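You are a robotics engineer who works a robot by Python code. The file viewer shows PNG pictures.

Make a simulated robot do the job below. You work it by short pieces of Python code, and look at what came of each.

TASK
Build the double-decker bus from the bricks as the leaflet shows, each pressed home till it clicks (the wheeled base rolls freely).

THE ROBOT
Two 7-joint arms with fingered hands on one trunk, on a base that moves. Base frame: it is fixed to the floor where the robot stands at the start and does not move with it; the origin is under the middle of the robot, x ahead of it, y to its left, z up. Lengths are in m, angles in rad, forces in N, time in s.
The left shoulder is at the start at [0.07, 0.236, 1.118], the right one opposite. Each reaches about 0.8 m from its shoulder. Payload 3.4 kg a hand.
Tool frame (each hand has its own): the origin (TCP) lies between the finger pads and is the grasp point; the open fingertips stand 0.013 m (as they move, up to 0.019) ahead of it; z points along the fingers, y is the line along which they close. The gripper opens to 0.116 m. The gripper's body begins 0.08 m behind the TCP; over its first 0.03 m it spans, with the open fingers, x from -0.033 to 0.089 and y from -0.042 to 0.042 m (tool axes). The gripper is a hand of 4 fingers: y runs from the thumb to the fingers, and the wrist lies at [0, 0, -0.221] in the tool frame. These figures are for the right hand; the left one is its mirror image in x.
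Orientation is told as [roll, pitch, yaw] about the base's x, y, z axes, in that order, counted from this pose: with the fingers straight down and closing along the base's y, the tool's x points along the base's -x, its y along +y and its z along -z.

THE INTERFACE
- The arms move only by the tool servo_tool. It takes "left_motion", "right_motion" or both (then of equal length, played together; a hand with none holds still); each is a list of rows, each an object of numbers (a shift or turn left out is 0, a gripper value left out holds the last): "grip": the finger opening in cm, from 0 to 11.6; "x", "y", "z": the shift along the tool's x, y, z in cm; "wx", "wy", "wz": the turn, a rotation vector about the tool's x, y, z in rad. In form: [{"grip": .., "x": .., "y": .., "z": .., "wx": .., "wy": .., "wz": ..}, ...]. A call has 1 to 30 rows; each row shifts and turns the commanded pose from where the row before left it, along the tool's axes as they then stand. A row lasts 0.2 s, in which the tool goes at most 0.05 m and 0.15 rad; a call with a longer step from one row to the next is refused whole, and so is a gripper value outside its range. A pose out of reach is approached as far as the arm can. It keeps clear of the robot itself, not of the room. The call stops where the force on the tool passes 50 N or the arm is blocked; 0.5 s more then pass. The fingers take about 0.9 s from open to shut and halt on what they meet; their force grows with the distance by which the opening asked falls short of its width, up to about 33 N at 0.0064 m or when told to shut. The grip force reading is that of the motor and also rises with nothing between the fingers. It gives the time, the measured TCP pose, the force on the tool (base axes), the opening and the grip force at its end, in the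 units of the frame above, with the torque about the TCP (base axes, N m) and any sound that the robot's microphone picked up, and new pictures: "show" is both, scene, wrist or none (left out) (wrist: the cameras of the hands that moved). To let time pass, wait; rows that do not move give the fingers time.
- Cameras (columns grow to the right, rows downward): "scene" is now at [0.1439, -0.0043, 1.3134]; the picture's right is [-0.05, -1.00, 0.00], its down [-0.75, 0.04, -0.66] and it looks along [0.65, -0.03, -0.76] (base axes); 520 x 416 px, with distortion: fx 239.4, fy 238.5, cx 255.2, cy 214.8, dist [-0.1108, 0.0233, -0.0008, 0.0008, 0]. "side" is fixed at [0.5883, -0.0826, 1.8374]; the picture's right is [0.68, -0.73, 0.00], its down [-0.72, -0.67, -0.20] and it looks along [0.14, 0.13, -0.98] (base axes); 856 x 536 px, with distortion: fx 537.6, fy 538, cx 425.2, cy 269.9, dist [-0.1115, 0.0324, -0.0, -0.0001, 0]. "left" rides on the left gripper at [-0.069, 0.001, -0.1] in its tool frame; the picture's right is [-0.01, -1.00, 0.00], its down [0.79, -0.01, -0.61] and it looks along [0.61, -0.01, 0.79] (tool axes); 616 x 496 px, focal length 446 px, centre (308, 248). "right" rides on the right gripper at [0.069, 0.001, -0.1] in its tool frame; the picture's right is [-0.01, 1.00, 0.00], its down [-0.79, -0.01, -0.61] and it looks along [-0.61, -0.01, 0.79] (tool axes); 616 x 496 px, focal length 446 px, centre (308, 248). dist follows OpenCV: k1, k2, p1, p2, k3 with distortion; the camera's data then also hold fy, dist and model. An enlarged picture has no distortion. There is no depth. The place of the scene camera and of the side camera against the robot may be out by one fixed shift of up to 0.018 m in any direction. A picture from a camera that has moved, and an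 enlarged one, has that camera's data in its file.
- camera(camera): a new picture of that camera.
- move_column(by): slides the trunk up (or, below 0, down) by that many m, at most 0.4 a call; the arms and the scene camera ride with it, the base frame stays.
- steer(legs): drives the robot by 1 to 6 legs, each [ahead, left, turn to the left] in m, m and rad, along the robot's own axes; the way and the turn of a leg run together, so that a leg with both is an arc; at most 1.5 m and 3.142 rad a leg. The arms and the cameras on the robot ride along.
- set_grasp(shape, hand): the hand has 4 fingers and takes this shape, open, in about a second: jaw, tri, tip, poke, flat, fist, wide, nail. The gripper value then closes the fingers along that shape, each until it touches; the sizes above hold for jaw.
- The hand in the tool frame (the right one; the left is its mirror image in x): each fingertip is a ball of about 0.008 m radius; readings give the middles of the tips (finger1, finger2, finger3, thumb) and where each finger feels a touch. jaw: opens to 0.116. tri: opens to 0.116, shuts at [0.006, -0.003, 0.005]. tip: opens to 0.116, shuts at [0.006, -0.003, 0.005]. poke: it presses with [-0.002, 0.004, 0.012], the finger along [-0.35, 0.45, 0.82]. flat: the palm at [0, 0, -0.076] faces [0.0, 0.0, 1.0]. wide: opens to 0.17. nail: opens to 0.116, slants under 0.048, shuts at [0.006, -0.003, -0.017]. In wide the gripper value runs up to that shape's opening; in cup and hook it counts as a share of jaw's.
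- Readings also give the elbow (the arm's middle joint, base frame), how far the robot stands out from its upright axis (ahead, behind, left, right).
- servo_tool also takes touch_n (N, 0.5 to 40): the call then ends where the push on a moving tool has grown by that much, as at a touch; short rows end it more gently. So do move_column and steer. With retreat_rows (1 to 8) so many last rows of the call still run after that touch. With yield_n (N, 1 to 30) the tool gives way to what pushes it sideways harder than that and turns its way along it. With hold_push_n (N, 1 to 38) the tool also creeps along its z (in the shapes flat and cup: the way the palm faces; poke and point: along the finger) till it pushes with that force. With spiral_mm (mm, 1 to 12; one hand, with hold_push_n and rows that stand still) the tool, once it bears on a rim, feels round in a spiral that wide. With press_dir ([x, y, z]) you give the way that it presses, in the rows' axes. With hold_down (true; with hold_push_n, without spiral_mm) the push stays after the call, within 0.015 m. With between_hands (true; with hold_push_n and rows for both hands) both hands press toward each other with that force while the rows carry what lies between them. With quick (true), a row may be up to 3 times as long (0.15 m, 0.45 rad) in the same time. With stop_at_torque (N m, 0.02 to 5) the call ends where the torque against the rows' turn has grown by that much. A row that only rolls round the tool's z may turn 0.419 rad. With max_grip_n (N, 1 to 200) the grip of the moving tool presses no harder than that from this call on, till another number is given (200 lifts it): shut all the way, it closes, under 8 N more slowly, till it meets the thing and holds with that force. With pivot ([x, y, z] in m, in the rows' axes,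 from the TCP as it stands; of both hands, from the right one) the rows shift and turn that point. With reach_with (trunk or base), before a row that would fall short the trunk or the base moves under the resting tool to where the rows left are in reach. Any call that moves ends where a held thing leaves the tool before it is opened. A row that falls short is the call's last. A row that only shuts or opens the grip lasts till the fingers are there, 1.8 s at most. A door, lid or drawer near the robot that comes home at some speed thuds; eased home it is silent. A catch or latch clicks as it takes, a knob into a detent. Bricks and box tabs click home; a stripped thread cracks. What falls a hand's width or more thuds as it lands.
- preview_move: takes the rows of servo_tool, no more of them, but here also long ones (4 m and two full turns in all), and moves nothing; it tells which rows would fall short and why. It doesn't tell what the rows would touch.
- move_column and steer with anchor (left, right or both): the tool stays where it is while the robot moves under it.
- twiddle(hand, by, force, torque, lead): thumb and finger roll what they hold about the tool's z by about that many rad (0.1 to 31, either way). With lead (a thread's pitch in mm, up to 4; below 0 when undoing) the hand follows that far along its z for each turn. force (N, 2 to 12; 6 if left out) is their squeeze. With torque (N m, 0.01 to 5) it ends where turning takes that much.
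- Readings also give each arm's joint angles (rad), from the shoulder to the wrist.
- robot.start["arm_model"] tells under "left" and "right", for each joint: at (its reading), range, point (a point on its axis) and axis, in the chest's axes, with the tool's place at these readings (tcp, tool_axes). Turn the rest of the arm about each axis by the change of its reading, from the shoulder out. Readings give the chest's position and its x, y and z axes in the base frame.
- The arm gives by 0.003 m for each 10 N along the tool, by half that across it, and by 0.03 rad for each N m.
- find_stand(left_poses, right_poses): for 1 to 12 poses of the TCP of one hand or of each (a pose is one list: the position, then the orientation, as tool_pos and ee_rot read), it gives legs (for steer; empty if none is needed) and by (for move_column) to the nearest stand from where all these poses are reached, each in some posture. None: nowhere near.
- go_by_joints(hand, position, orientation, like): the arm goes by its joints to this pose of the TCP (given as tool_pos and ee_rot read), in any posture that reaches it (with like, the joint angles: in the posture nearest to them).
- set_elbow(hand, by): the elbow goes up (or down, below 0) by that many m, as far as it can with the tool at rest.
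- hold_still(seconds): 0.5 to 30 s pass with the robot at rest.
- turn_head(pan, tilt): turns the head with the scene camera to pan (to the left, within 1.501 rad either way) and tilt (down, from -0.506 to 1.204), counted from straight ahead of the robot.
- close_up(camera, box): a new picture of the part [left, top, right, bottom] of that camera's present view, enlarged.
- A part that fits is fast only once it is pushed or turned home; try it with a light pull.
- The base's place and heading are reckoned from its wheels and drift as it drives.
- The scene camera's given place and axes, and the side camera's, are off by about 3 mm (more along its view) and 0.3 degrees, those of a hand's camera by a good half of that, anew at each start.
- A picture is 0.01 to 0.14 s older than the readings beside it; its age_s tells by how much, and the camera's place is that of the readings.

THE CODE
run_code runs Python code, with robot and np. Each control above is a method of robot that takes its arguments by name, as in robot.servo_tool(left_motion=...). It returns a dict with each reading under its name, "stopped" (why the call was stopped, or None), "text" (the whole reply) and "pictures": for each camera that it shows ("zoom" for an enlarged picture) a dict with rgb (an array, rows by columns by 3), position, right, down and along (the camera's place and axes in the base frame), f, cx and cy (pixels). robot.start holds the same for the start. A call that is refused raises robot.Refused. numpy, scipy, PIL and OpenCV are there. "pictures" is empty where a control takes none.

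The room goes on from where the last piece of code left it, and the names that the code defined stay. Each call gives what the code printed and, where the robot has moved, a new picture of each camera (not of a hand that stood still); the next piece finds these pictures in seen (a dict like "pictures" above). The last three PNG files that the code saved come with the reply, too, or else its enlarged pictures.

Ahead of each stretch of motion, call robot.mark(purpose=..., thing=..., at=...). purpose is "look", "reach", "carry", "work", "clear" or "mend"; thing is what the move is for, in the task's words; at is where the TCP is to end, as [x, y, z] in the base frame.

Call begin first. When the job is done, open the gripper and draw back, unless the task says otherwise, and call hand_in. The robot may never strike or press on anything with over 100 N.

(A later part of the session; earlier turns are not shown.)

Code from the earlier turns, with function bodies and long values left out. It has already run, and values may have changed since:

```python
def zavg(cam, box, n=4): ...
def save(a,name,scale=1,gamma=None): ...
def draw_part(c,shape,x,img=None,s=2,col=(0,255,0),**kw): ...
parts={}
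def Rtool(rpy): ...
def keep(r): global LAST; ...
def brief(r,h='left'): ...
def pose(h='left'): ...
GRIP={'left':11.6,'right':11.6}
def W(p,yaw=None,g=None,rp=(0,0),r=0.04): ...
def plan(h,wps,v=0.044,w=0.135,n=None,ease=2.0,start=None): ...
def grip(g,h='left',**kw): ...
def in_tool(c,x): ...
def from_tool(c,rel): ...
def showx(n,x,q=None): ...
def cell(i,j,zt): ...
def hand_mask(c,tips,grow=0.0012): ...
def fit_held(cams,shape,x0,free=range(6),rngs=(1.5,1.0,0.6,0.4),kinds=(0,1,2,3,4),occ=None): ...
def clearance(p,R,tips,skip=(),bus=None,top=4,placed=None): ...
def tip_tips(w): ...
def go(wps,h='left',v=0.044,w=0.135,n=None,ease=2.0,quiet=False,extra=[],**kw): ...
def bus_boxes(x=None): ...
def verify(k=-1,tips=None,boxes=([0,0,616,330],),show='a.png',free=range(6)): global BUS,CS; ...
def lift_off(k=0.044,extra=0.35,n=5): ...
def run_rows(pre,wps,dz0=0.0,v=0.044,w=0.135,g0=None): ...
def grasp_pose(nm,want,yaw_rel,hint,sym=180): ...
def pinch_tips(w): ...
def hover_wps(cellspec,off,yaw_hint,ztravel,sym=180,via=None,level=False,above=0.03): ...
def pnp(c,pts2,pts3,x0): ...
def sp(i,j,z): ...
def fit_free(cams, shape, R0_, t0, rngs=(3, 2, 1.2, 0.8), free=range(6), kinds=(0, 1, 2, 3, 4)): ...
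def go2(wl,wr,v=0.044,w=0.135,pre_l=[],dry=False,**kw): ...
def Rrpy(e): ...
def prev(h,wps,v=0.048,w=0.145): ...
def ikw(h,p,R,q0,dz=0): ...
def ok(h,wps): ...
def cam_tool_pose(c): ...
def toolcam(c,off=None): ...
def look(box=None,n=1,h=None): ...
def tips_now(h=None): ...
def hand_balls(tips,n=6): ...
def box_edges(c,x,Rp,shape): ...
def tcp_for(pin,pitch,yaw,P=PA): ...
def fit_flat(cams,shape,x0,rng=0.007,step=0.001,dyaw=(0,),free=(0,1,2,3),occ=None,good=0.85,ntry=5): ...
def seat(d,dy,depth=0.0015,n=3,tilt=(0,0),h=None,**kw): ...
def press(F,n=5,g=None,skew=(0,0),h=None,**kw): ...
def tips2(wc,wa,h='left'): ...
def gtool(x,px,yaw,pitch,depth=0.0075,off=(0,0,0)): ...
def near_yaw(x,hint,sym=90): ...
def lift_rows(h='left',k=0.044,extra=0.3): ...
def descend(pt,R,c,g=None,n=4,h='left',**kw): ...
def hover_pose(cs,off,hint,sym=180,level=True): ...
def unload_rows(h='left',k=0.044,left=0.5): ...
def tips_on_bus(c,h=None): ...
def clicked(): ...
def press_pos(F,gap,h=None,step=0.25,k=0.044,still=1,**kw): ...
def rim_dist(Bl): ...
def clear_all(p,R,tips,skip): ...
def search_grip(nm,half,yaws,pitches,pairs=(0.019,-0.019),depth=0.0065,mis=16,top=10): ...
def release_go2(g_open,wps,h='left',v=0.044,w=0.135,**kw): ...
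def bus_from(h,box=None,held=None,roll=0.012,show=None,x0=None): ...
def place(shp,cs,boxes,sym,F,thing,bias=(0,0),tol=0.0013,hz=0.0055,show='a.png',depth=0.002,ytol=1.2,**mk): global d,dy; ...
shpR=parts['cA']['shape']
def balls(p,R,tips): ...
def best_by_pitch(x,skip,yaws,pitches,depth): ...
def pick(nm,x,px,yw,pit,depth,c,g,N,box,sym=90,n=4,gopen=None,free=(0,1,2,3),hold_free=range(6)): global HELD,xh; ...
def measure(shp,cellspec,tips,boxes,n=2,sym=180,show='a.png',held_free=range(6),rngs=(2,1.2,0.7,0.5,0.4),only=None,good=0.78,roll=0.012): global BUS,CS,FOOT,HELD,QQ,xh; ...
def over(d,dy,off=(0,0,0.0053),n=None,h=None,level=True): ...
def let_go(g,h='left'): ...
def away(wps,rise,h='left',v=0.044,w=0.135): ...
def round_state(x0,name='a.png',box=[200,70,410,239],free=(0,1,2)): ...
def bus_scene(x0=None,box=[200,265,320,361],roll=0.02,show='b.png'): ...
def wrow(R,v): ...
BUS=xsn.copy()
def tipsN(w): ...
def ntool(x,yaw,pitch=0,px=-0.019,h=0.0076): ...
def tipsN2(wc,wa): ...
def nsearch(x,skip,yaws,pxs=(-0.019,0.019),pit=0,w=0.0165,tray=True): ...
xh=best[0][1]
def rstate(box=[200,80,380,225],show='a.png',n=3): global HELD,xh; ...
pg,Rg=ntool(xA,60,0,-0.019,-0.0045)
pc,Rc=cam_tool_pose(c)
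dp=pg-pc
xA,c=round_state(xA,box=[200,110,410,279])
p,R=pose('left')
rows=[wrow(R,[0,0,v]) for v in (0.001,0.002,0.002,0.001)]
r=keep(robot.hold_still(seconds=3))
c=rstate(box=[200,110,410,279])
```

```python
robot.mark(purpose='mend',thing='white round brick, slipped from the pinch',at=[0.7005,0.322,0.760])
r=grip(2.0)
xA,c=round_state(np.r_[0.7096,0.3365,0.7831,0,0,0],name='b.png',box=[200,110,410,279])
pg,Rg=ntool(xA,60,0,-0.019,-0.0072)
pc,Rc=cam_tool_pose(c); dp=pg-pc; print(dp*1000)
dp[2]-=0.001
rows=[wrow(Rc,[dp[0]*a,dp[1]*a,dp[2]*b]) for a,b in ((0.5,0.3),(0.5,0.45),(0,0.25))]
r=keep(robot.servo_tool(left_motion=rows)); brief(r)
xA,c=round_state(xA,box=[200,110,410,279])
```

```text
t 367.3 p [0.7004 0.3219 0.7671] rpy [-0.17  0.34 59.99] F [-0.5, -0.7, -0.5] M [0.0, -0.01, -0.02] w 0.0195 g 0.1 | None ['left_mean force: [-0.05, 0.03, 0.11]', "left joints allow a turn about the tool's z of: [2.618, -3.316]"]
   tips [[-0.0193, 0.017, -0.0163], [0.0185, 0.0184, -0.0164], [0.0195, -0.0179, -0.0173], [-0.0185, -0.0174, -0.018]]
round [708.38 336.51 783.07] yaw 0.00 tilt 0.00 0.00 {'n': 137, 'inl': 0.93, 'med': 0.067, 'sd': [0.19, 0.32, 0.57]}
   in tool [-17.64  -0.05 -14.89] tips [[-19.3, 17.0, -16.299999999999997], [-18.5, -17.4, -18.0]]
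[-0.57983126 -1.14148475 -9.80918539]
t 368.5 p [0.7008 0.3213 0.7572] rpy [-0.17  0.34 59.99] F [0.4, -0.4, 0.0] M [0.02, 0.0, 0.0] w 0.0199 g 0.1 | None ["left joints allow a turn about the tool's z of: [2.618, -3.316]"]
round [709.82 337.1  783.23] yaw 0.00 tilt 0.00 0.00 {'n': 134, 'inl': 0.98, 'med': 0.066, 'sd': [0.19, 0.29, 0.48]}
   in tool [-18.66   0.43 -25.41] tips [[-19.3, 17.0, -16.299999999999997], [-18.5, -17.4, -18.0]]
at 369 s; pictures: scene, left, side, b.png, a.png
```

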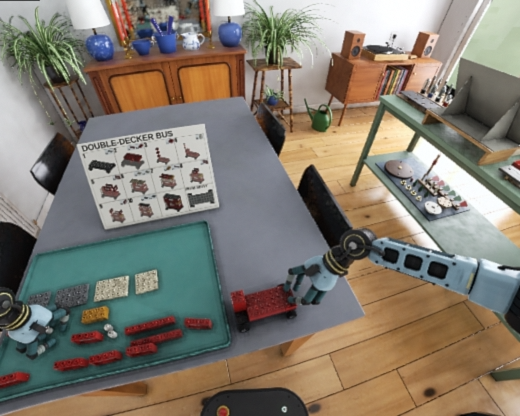

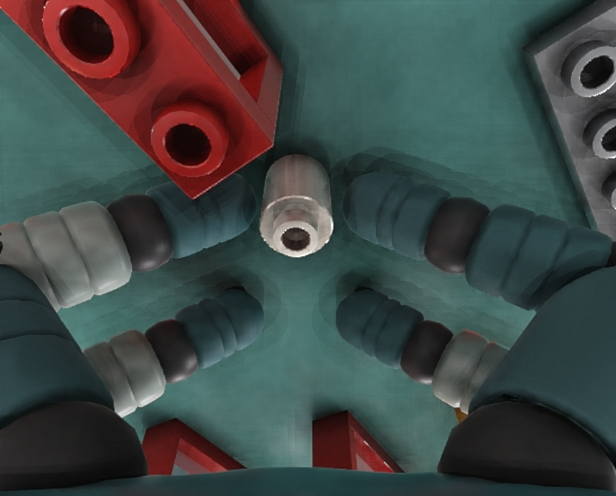

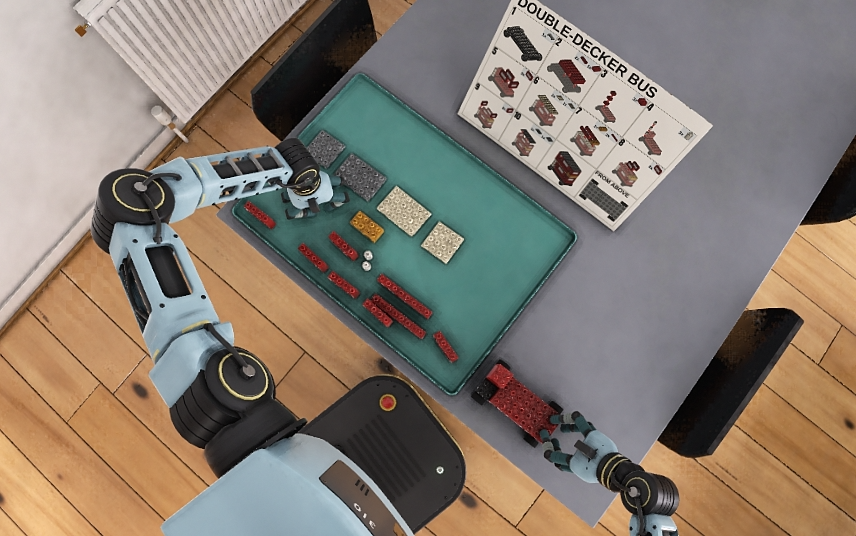

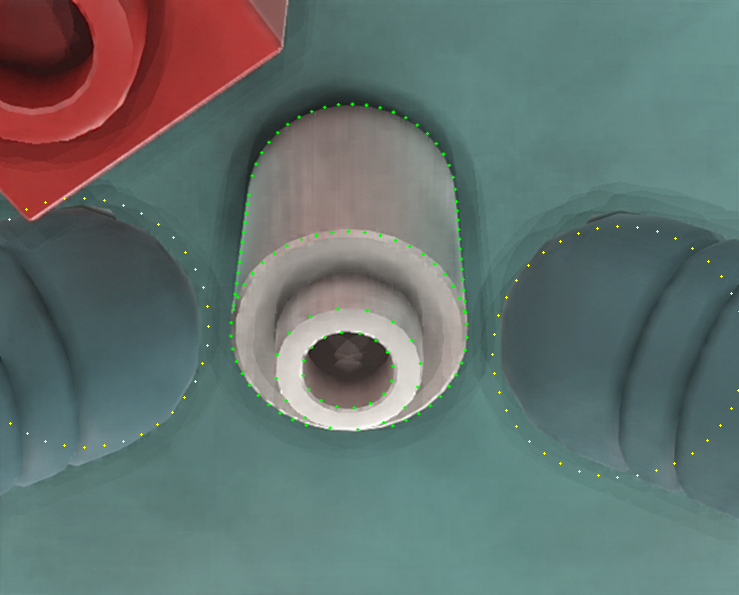

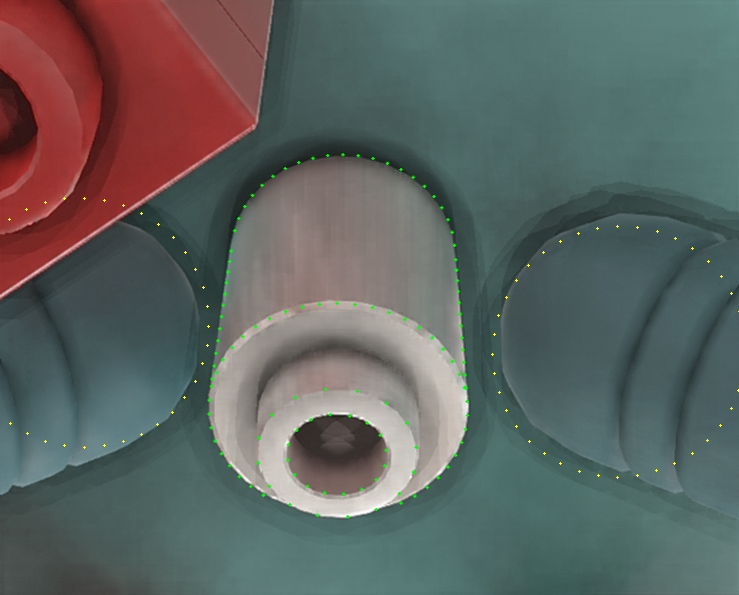

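```python
HELD=in_tool(c,xA)
r=keep(robot.servo_tool(left_motion=[dict(grip=1.25),dict(z=0.0),dict(z=0.0),dict(z=0.0)],max_grip_n=5)); GRIP['left']=1.25; brief(r); print(tips_now(),r.get('left_touch'))
c=rstate(box=[200,110,410,279])
```

```text
t 370.4 p [0.7007 0.3212 0.7577] rpy [ 0.    0.29 59.99] F [-0.1, 0.1, -0.1] M [0.07, -0.03, 0.03] w 0.0105 g 1.4 | None ['left_mean force: [-0.08, -0.14, 0.38]', "left joints allow a turn about the tool's z of: [2.618, -3.316]"]
[[-0.0189, 0.0131, -0.0179], [0.0192, 0.0115, -0.0173], [0.0185, -0.0116, -0.018], [-0.0187, -0.0133, -0.0187]] None
round [710.16 335.91 783.51] yaw -0.00 tilt -0.31 0.41 {'n': 97, 'inl': 0.92, 'med': 0.047, 'sd': [0.27, 0.42, 0.73, 0.57, 0.46]}
   in tool [-18.76  -0.48 -24.81] [-0.004 -0.006 -1.   ]
at 370 s; pictures: scene, left, side, a.png
```

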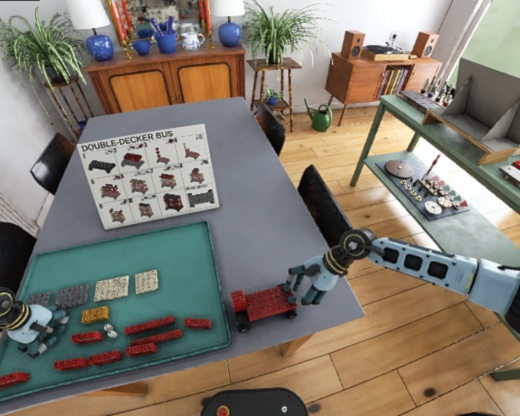

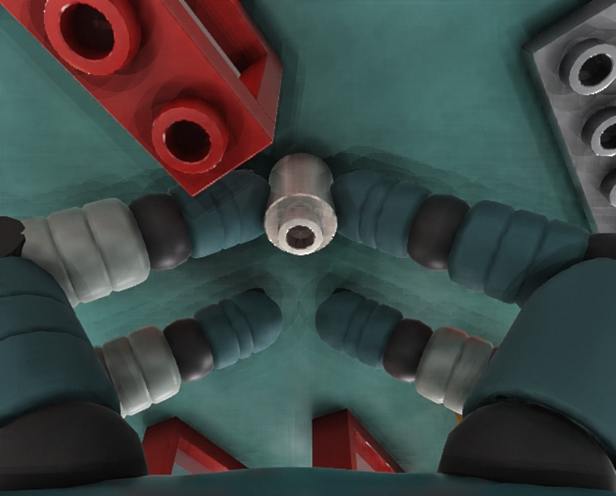

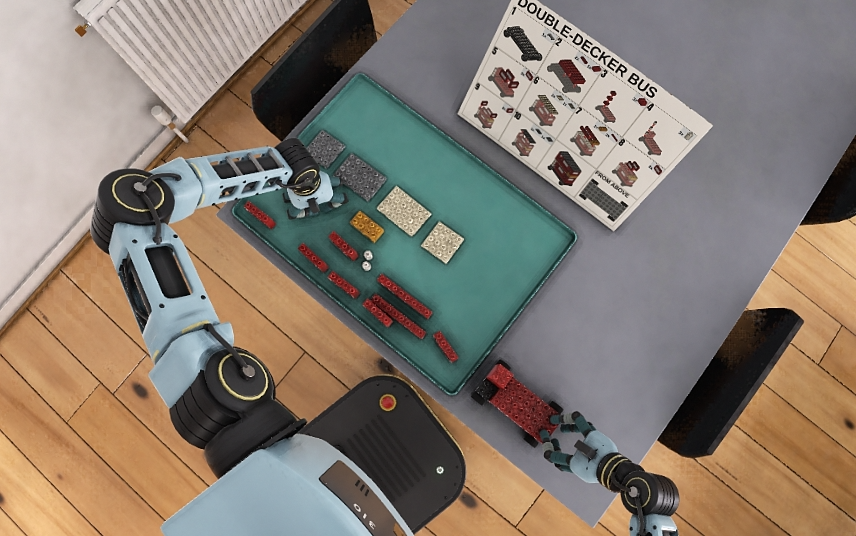

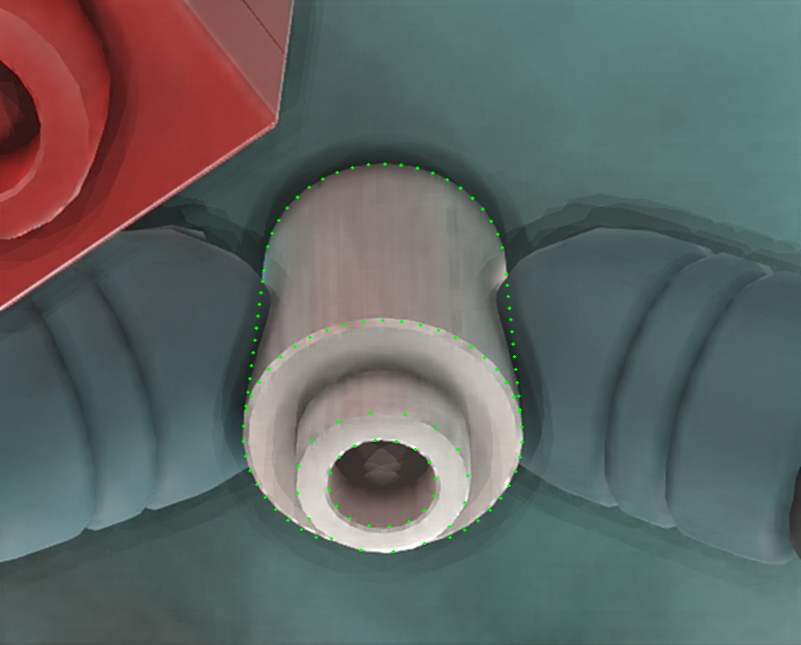

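```python
robot.mark(purpose='carry',thing='white round brick',at=[0.7007,0.3212,0.763])
p,R=pose('left')
rows=[wrow(R,[0,0,v]) for v in (0.001,0.002,0.001)]
r=keep(robot.servo_tool(left_motion=rows)); brief(r); print(tips_now(),r.get('left_touch'))
def rstate(box=[200,110,410,279],show='a.png',n=3,dzs=(0,0.002,0.004,-0.002),free=(0,1,2,4,5)):
    global xh,HELD
    c=look(box,n); c['mask']=hand_mask(c,tips_now(),0.0); best=None
    for dz in dzs:
        x0=from_tool(c,(HELD[0]+[0,0,dz],HELD[1])); x,q=fit_held([c],shpR,x0,free=free,rngs=(1.5,1.0,0.6,0.4),occ=bus_boxes())
        if best is None or q['inl']>best[1]['inl']: best=(x,q)
        if q['inl']>0.88: break
    xh,q=best; showx('round',xh,q)
    HELD=in_tool(c,xh); print('   in tool',(HELD[0]*1000).round(2),HELD[1][:,2].round(3),'tool z',round(cam_tool_pose(c)[0][2],4))
    if show: save(draw_part(c,shpR,xh,s=1.3),show)
    return c
c=rstate()
```

```text
t 371.7 p [0.7009 0.3215 0.7622] rpy [ 0.    0.29 59.99] F [0.5, 0.2, 0.0] M [0.03, -0.03, 0.01] w 0.0115 g 0.8 | None ["left joints allow a turn about the tool's z of: [2.618, -3.316]"]
[[-0.0198, 0.0136, -0.0164], [0.0192, 0.0127, -0.0178], [0.0198, -0.0135, -0.0185], [-0.0188, -0.0144, -0.0176]] None
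round [710.04 336.77 782.16] yaw 0.11 tilt -0.43 0.53 {'n': 104, 'inl': 0.94, 'med': 0.051, 'sd': [0.26, 0.43, 0.79, 0.57, 0.45]}
   in tool [-18.98  -0.63 -21.39] [-0.006 -0.007 -1.   ] tool z 0.7609
at 372 s; pictures: scene, left, side, a.png
```

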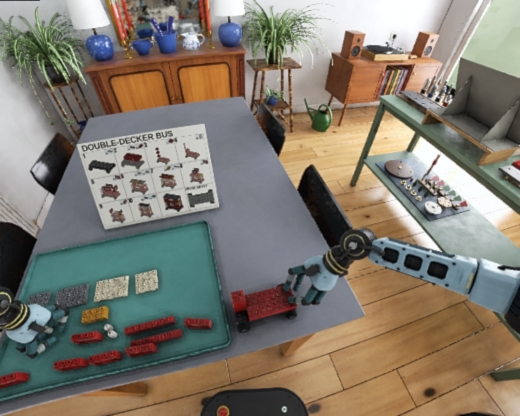

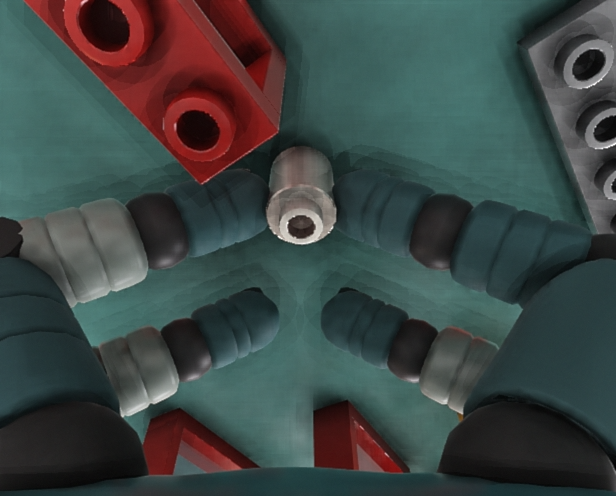

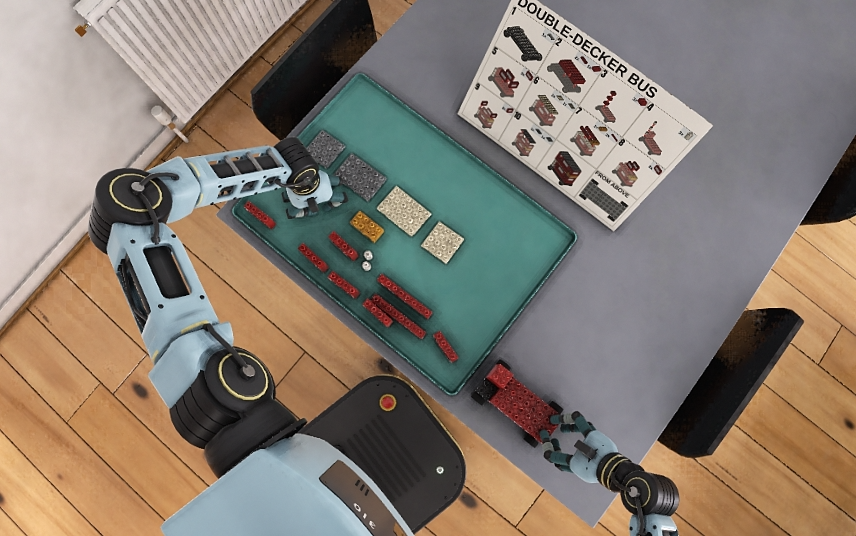

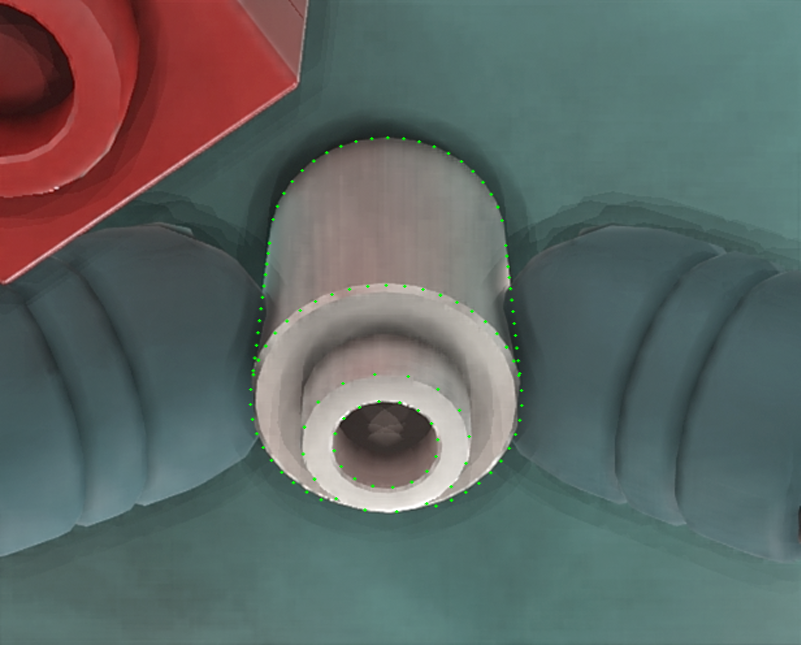

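```python
robot.mark(purpose='mend',thing='white round brick, slipped from the pinch',at=[0.7009,0.3215,0.764])
p,R=pose('left')
rows=[wrow(R,[0,0,-0.002]),wrow(R,[0,0,-0.0015]),dict(z=0.0),dict(grip=0.9),dict(z=0.0)]+[wrow(R,[0,0,v]) for v in (0.001,0.002,0.002,0.001)]
r=keep(robot.servo_tool(left_motion=rows,max_grip_n=5)); GRIP['left']=0.9; brief(r); print(tips_now(),r.get('left_touch'))
c=rstate(dzs=(-0.003,0,0.002,0.004))
```

```text
t 374.2 p [0.7007 0.3212 0.7643] rpy [ 0.    0.29 59.99] F [0.2, -0.2, -0.2] M [0.0, -0.01, -0.03] w 0.0084 g 0.7 | None ['left_touch: [[-0.0194, 0.007, -0.0181], -, -, [-0.0194, -0.0079, -0.0177]]', "left joints allow a turn about the tool's z of: [2.618, -3.316]"]
[[-0.0186, 0.0112, -0.0175], [0.0193, 0.0109, -0.0174], [0.0191, -0.0108, -0.0184], [-0.0195, -0.0121, -0.0182]] [[-0.0194, 0.007, -0.0181], None, None, [-0.0194, -0.0079, -0.0177]]
round [709.55 336.1  788.88] yaw 0.01 tilt -0.01 0.39 {'n': 87, 'inl': 0.95, 'med': 0.038, 'sd': [0.28, 0.45, 0.77, 0.6, 0.49]}
   in tool [-18.52  -0.66 -24.62] [ 0.002 -0.007 -1.   ] tool z 0.7644
at 374 s; pictures: scene, left, side, a.png
```

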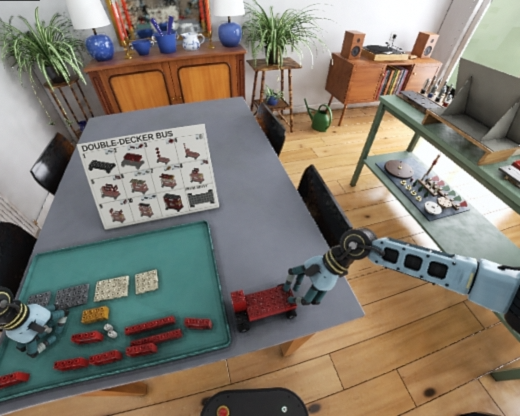

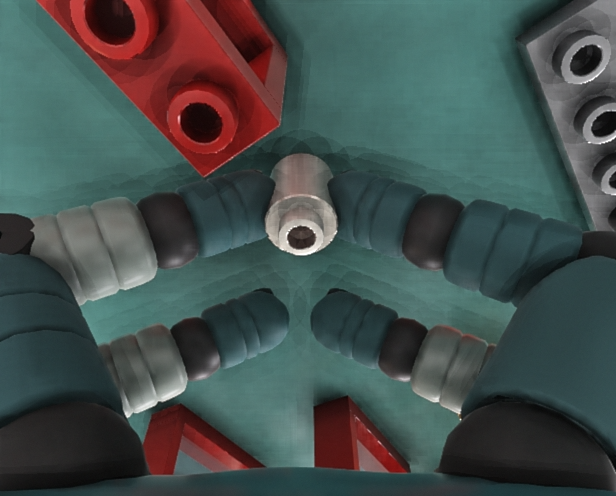

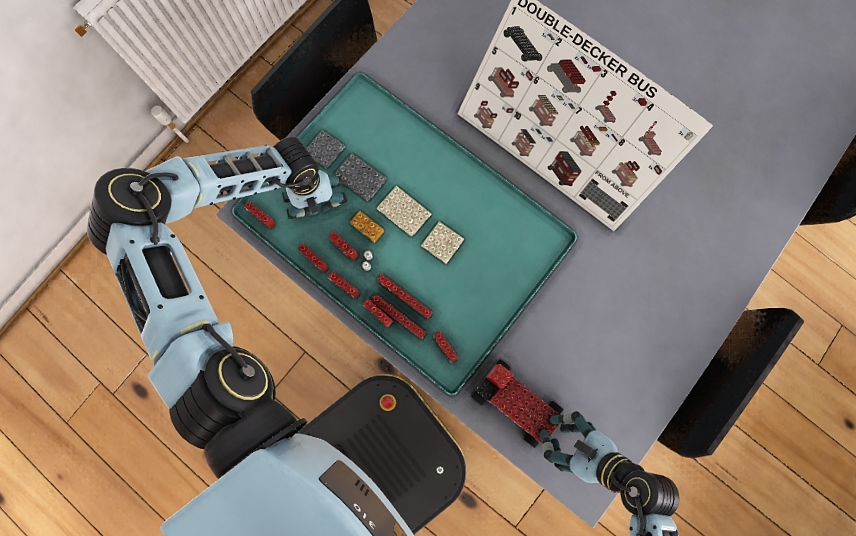

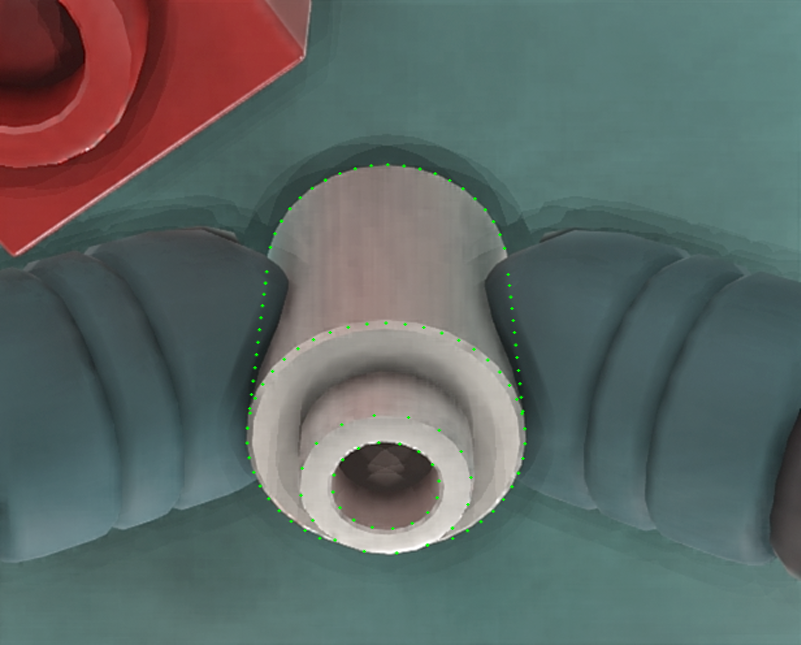

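```python
robot.mark(purpose='carry',thing='white round brick',at=[0.7007,0.3212,0.767])
p,R=pose('left')
rows=[wrow(R,[0,0,v]) for v in (0.001,0.002)]+[dict(z=0.0)]*12
r=keep(robot.servo_tool(left_motion=rows)); brief(r); print(tips_now())
c=rstate()
```

```text
t 377.1 p [0.6996 0.3204 0.7674] rpy [-0.11  0.34 60.05] F [-1.3, -0.7, -0.2] M [0.02, 0.03, 0.01] w 0.0085 g 0.5 | None ['left_mean force: [-0.04, 0.06, -0.01]', 'left_touch: [[-0.02, 0.0065, -0.0181], -, -, [-0.0194, -0.0076, -0.0178]]', "left joints allow a turn about the tool's z of: [2.618, -3.316]"]
[[-0.0186, 0.0112, -0.0175], [0.0193, 0.0109, -0.0174], [0.0191, -0.0108, -0.0184], [-0.0195, -0.0121, -0.0182]]
round [710.07 335.5  792.03] yaw 0.11 tilt -0.69 -0.68 {'n': 87, 'inl': 0.97, 'med': 0.038, 'sd': [0.27, 0.45, 0.76, 0.59, 0.49]}
   in tool [-18.58  -0.45 -24.7 ] [ 0.     0.014 -1.   ] tool z 0.7674
at 377 s; pictures: scene, left, side, a.png
```

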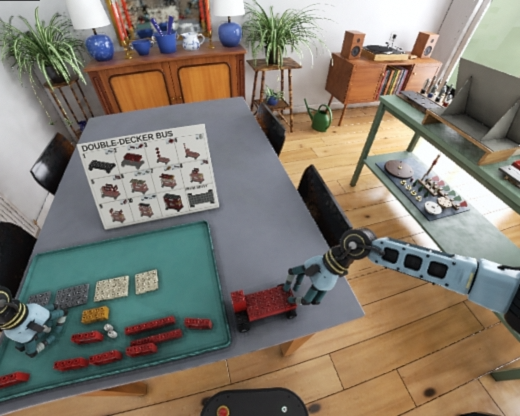

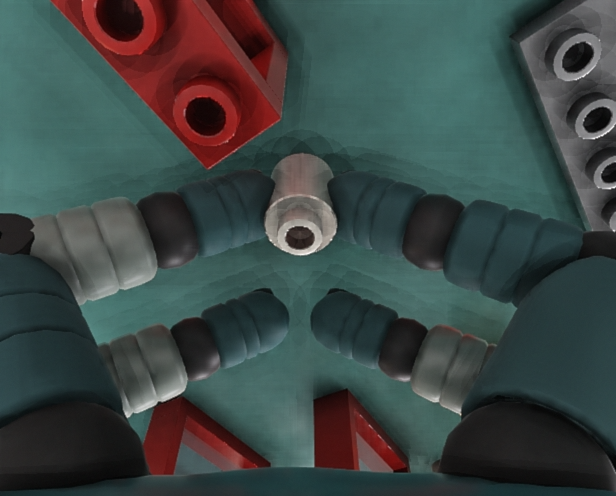

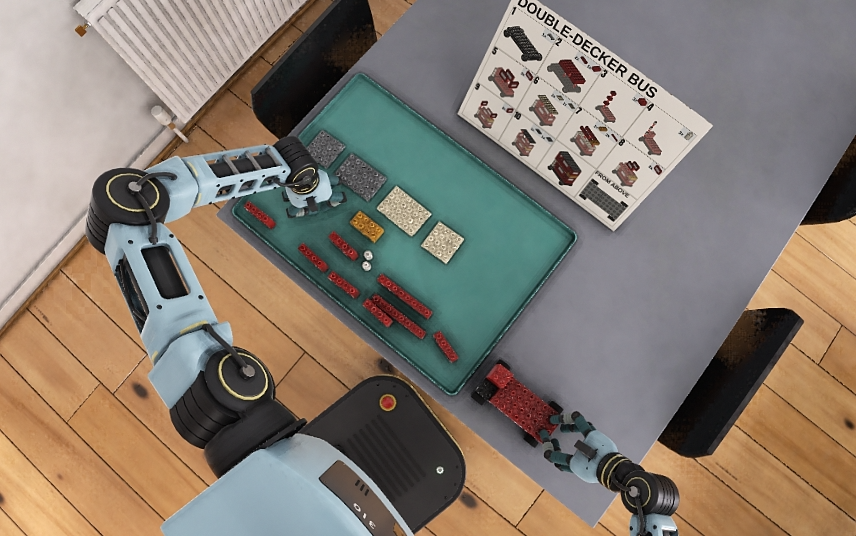

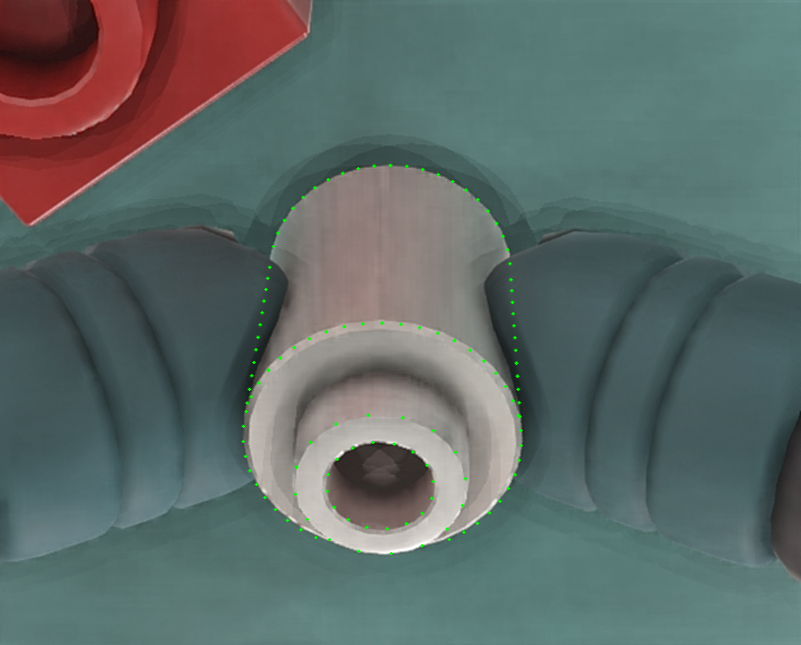

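```python
xs=bus_scene(show=None); print(BUS)
z=zavg('scene',[220,275,280,335],4); save(z,'b.png',1.6,gamma=0.6)
z=zavg('side',[455,345,535,415],4); save(z,'c.png',1.0,gamma=0.6)
def rtool(x,yaw,pitch=0):
    R=Rrpy([0,pitch,yaw]); return np.array(x[:3])-R@HELD[0],R
for yw in range(-55,-15,4):
    p,R=rtool(cell(0,0,0.0192),yw); print(yw,clearance(p,R,tipsN(0.0117),skip=('cA',),top=3),clearance(p,R,tipsN(0.016),skip=('cA',),top=2))
```

```text
bus scene [ 675.42 -254.55  788.5 ] yaw -85.92 tilt 0.00 0.00 {'n': 1763, 'inl': 0.48, 'med': 0.199, 'sd': [0.02, 0.02, 0.02]}
[ 0.67552707 -0.25508653  0.7915     -1.49942918  0.          0.        ]
-55 [(-3.4, 'bus4', 0), (-3.3, 'bus5', 0), (-2.3, 'bus6', 0)] [(-3.4, 'bus4', 0), (-2.6, 'bus5', 0)]
-51 [(-1.7, 'bus4', 0), (-1.6, 'bus5', 0), (-0.6, 'bus6', 0)] [(-1.6, 'bus4', 0), (-1.0, 'bus5', 0)]
-47 [(-0.1, 'bus4', 0), (0.1, 'bus5', 0), (1.2, 'bus6', 0)] [(0.1, 'bus4', 0), (0.6, 'bus5', 0)]
-43 [(1.5, 'bus4', 0), (1.7, 'bus0', 0), (1.7, 'bus5', 0)] [(1.8, 'bus4', 0), (2.2, 'bus5', 0)]
-39 [(1.6, 'bus2', 3), (1.8, 'bus0', 3), (3.2, 'bus4', 0)] [(1.8, 'bus2', 3), (2.2, 'bus0', 3)]
-35 [(0.0, 'bus2', 3), (1.3, 'bus0', 3), (4.8, 'bus4', 0)] [(0.1, 'bus2', 3), (1.6, 'bus0', 3)]
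-31 [(-1.7, 'bus2', 3), (0.9, 'bus0', 3), (6.2, 'bus4', 0)] [(-1.6, 'bus2', 3), (1.0, 'bus0', 3)]
-27 [(-3.5, 'bus2', 3), (0.6, 'bus0', 3), (7.7, 'bus4', 0)] [(-3.2, 'bus2', 3), (0.5, 'bus0', 3)]
-23 [(-5.3, 'bus2', 3), (0.3, 'bus0', 3), (9.0, 'bus4', 0)] [(-4.8, 'bus2', 3), (0.1, 'bus0', 3)]
-19 [(-7.0, 'bus2', 3), (0.1, 'bus0', 3), (10.3, 'bus4', 0)] [(-6.5, 'bus2', 3), (-0.1, 'bus0', 3)]
at 377 s; pictures: b.png, c.png
```

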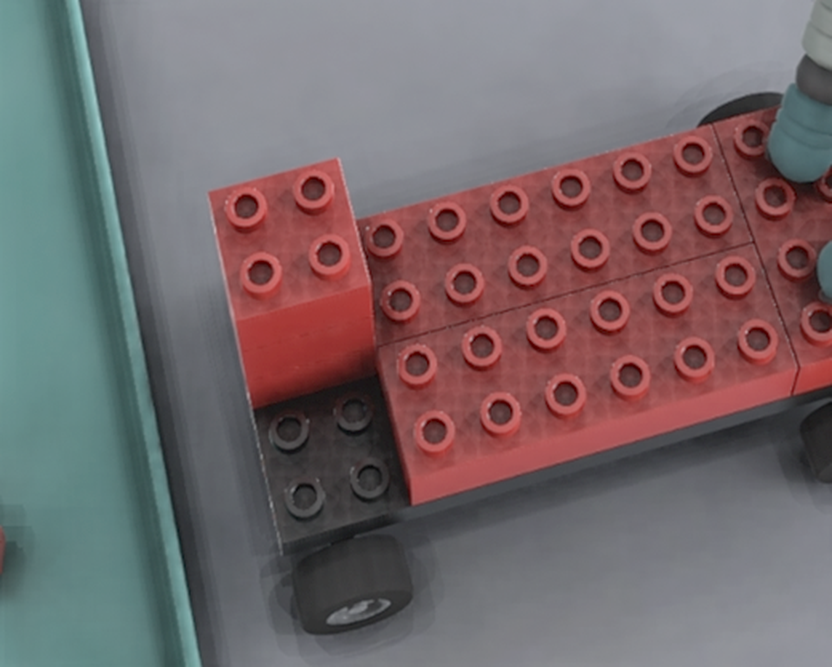

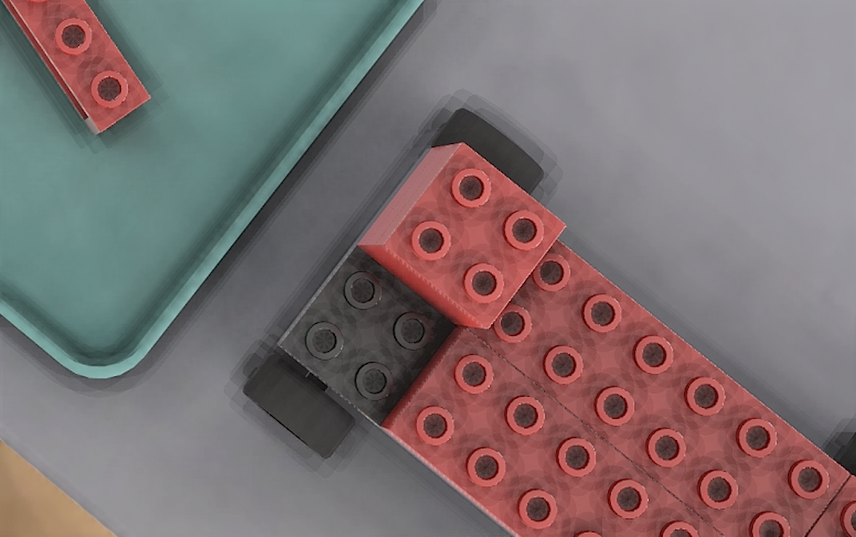

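```python
parts.pop('cA',None)
pf,Rf=rtool(cell(0,0,0.0192),-41); ux=Rf[:,0]; print(pf,ux)
ph=pf+ux*0.006+[0,0,0.014]
wps=[W([0.705,0.315,0.826],55,r=0.025),W([0.725,0.15,0.835],20,r=0.08),W([0.70,-0.03,0.84],-20,r=0.08),W(pf+ux*0.035+[0,0,0.045],-41,r=0.03),W(ph,-41)]
def path_check(wps,tips,h='left',skip=(),extra=None,v=0.044,w=0.135):
    rows,X=plan(h,wps,v,w); out=[]
    for k in range(len(X)-1):
        for f in (0.33,0.66,1.0):
            x=X[k]*(1-f)+X[k+1]*f; R=Rtool(x[3:6]); a=clearance(x[:3],R,tips,skip=skip,top=1)[0]; out.append((a[0],k,a[1]))
    print(len(rows),sorted(out)[:4]); print(robot.preview_move(**{h+'_motion':rows[:30]})['text'][:300])
    return X
X=path_check(wps,tipsN(0.0117))
print(np.c_[X[:,:3].round(3),np.degrees(X[:,5]).round(0)])
```

```text
[ 0.63272797 -0.17245613  0.78600183] [-0.75470958  0.65605903  0.        ]
17 [(8.3, 16, 'bus5'), (10.9, 16, 'bus5'), (11.2, 0, 'wA'), (11.2, 0, 'wA')]
every row is in reach
left fingertips at the last pose, as now bent (base frame): [[0.648, -0.172, 0.817], [0.619, -0.146, 0.817], [0.605, -0.163, 0.817], [0.633, -0.189, 0.817]]
[[ 7.00e-01  3.20e-01  7.67e-01  6.00e+01]
 [ 7.01e-01  3.19e-01  7.78e-01  5.90e+01]
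 [ 7.04e-01  3.15e-01  8.10e-01  5.60e+01]
 [ 7.09e-01  2.85e-01  8.28e-01  4.90e+01]
 [ 7.13e-01  2.49e-01  8.30e-01  4.10e+01]
 [ 7.17e-01  2.13e-01  8.32e-01  3.30e+01]
 [ 7.19e-01  1.77e-01  8.33e-01  2.60e+01]
 [ 7.20e-01  1.42e-01  8.35e-01  1.80e+01]
 [ 7.18e-01  1.07e-01  8.36e-01  1.00e+01]
 [ 7.14e-01  7.20e-02  8.37e-01  3.00e+00]
 [ 7.09e-01  3.80e-02  8.38e-01 -5.00e+00]
 [ 7.01e-01  2.00e-03  8.39e-01 -1.30e+01]
 [ 6.87e-01 -3.50e-02  8.38e-01 -2.00e+01]
 [ 6.65e-01 -7.30e-02  8.37e-01 -2.70e+01]
 [ 6.39e-01 -1.08e-01  8.34e-01 -3.40e+01]
 [ 6.15e-01 -1.43e-01  8.29e-01 -4.00e+01]
 [ 6.23e-01 -1.64e-01  8.08e-01 -4.10e+01]
 [ 6.28e-01 -1.69e-01  8.00e-01 -4.10e+01]]
at 377 s; pictures: scene, side
```

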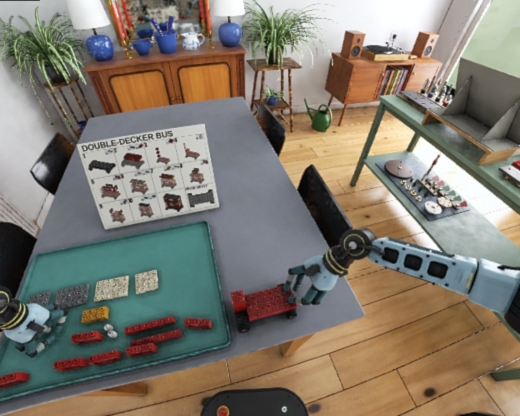

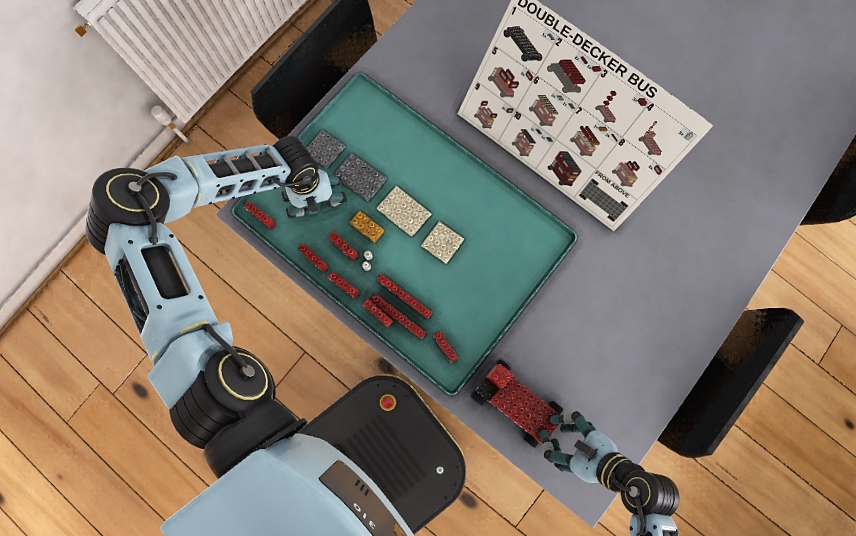

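```python
robot.mark(purpose='carry',thing='white round brick',at=list(map(float,pf)))
go(wps,ease=2.5); print(tips_now())
c=look(None,2); save(c,'b.png',1.3,gamma=0.7)
c=rstate(show='a.png')
```

```text
t 381.4 p [ 0.6251 -0.1693  0.7982] rpy [  0.     0.   -41.31] F [0.2, 0.2, 0.4] M [-0.01, 0.01, -0.01] w 0.0085 g 0.7 | None ['left_touch: [[-0.0184, 0.007, -0.0177], -, -, [-0.0194, -0.0088, -0.0179]]', "left joints allow a turn about the tool's z of: [2.618, -4.189]"]
   err mm [-3.1  -0.78 -1.8 ] rows 18
[[-0.0186, 0.0112, -0.0175], [0.0193, 0.0109, -0.0174], [0.0191, -0.0108, -0.0184], [-0.0195, -0.0121, -0.0182]]
round [ 638.74 -181.52  823.26] yaw -101.23 tilt -0.46 0.18 {'n': 85, 'inl': 0.93, 'med': 0.042, 'sd': [0.4, 0.37, 0.78, 0.58, 0.58]}
   in tool [-18.7   -0.63 -24.55] [ 0.001  0.006 -1.   ] tool z 0.7987
at 381 s; pictures: scene, left, side, b.png, a.png
```

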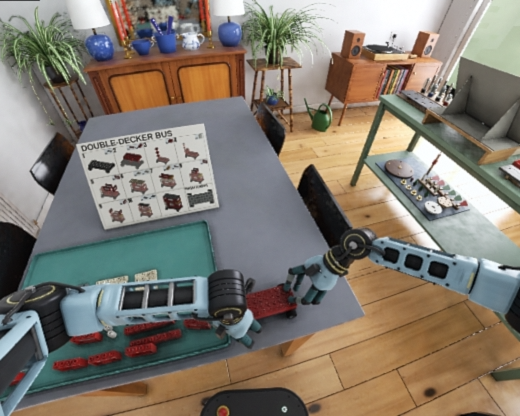

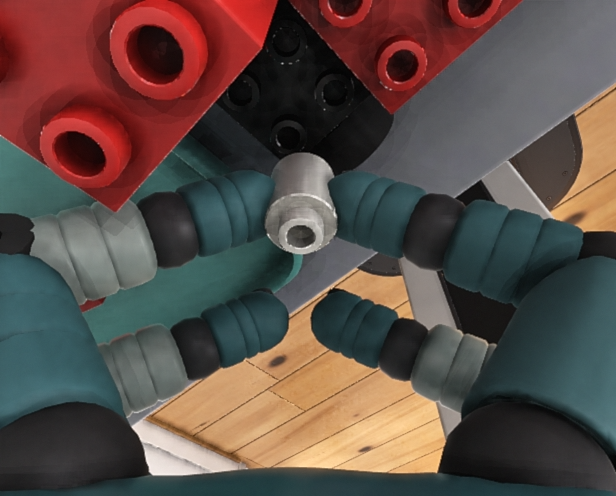

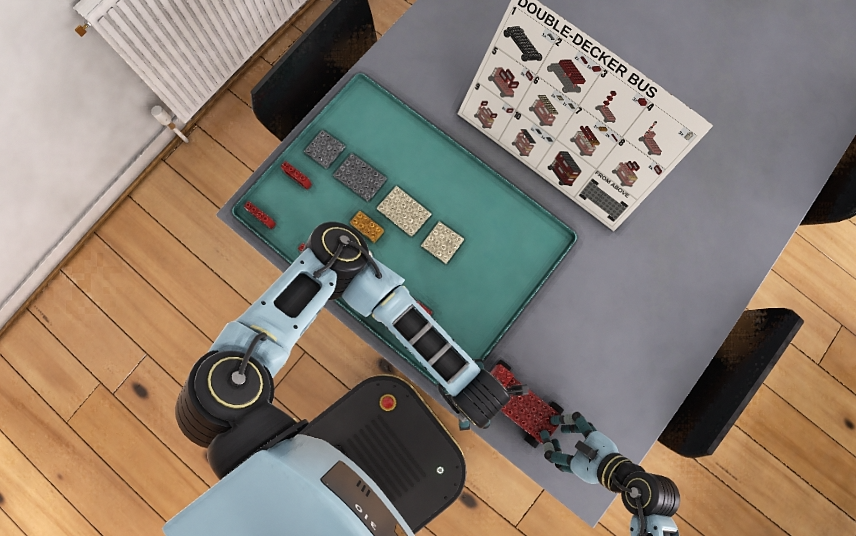

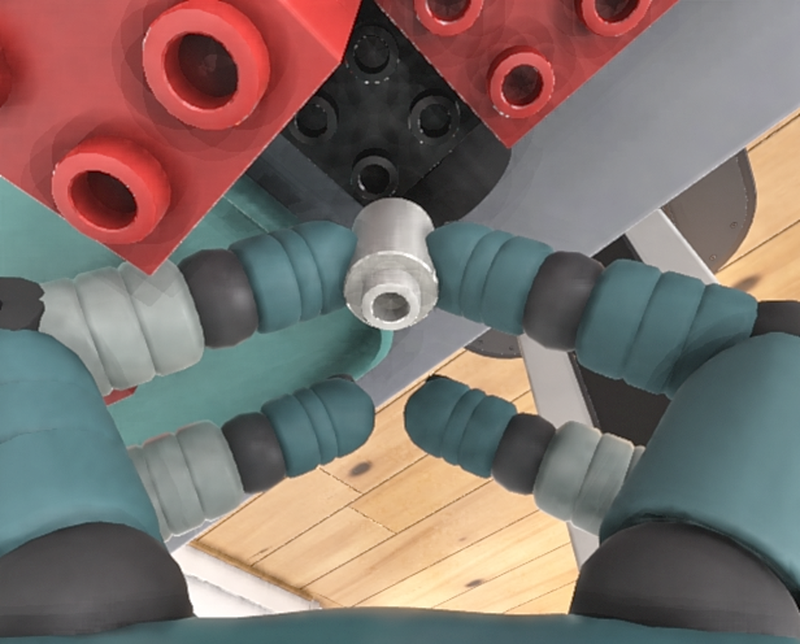

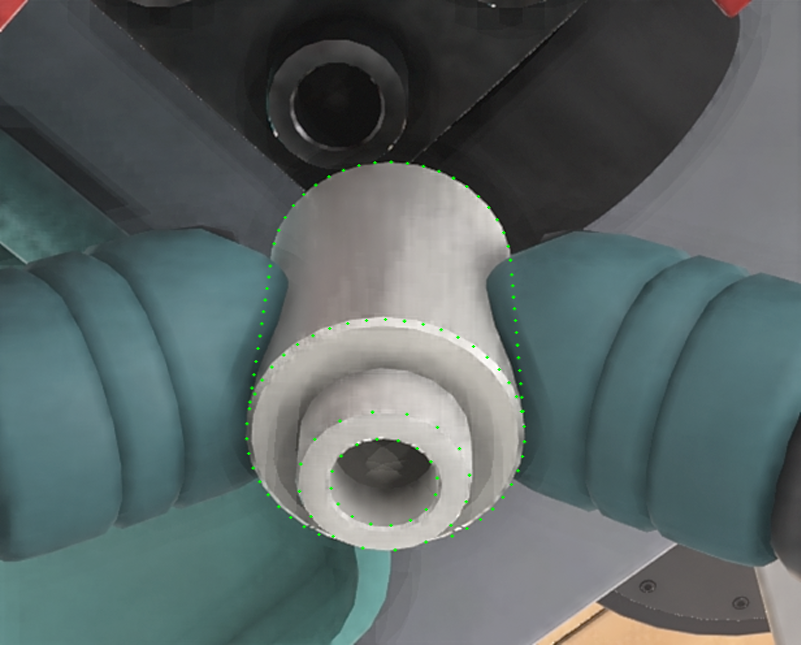

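```python
csR=(0,0,0.0192,0); BX=[[30,0,520,270],[200,20,410,270]]
d,dy=measure(shpR,csR,tips_now(),BX,held_free=(0,1,2,4,5))
```

```text
held [ 638.86 -181.58  823.38] yaw -101.23 tilt -0.46 0.17 {'n': 147, 'inl': 0.97, 'med': 0.042, 'sd': [0.27, 0.26, 0.53, 0.42, 0.42]}
bus  [ 675.89 -253.92  790.7 ] yaw -85.84 tilt 0.00 0.00 {'n': 554, 'inl': 0.9, 'med': 0.075, 'sd': [0.08, 0.04, 0.11, 0.08]}
FOOT off along/across/up [-2.68 -7.75 13.47] yaw 0.0 in hand [-18.83  -0.59 -24.66]
at 381 s; pictures: a.png
```

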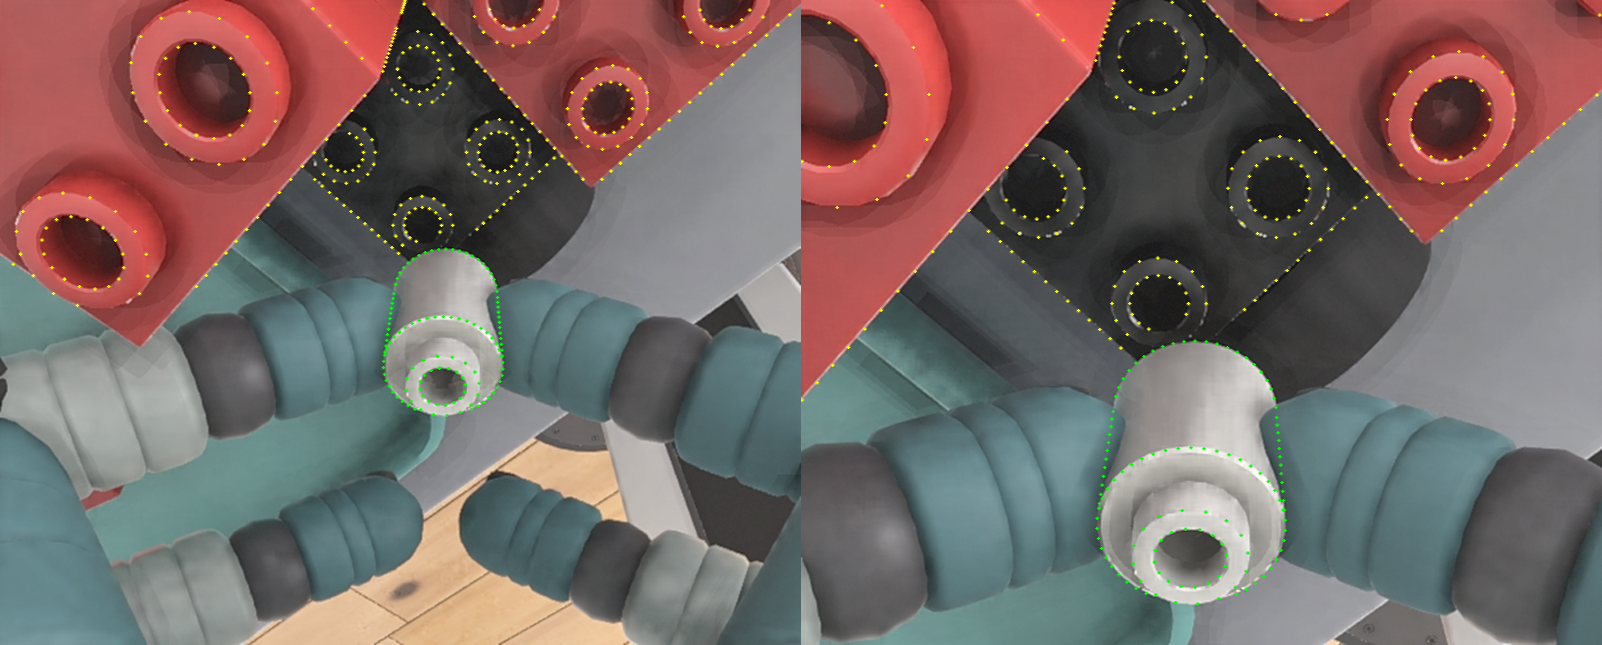

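```python
over(d,dy,(0,0,0.0062),level=False)
d,dy=measure(shpR,csR,tips_now(),BX,held_free=(0,1,2,4,5))
```

```text
t 383.0 p [ 0.6341 -0.17    0.7914] rpy [  0.06  -0.23 -41.31] F [0.0, 0.5, 0.7] M [0.02, 0.02, 0.01] w 0.0085 g 0.4 | None ['left_touch: [[-0.0194, 0.0085, -0.0187], -, -, [-0.0192, -0.0081, -0.018]]', "left joints allow a turn about the tool's z of: [2.618, -4.189]"]
held [ 646.48 -182.61  817.08] yaw -101.20 tilt 0.27 -1.60 {'n': 144, 'inl': 0.82, 'med': 0.053, 'sd': [0.25, 0.23, 0.49, 0.55, 0.48]}
bus  [ 674.6  -254.25  791.43] yaw -85.86 tilt 0.00 0.00 {'n': 456, 'inl': 0.89, 'med': 0.064, 'sd': [0.08, 0.04, 0.11, 0.1]}
FOOT off along/across/up [-1.54  1.67  6.46] yaw 0.0 in hand [-19.44  -0.53 -25.48]
at 383 s; pictures: scene, left, side, a.png
```

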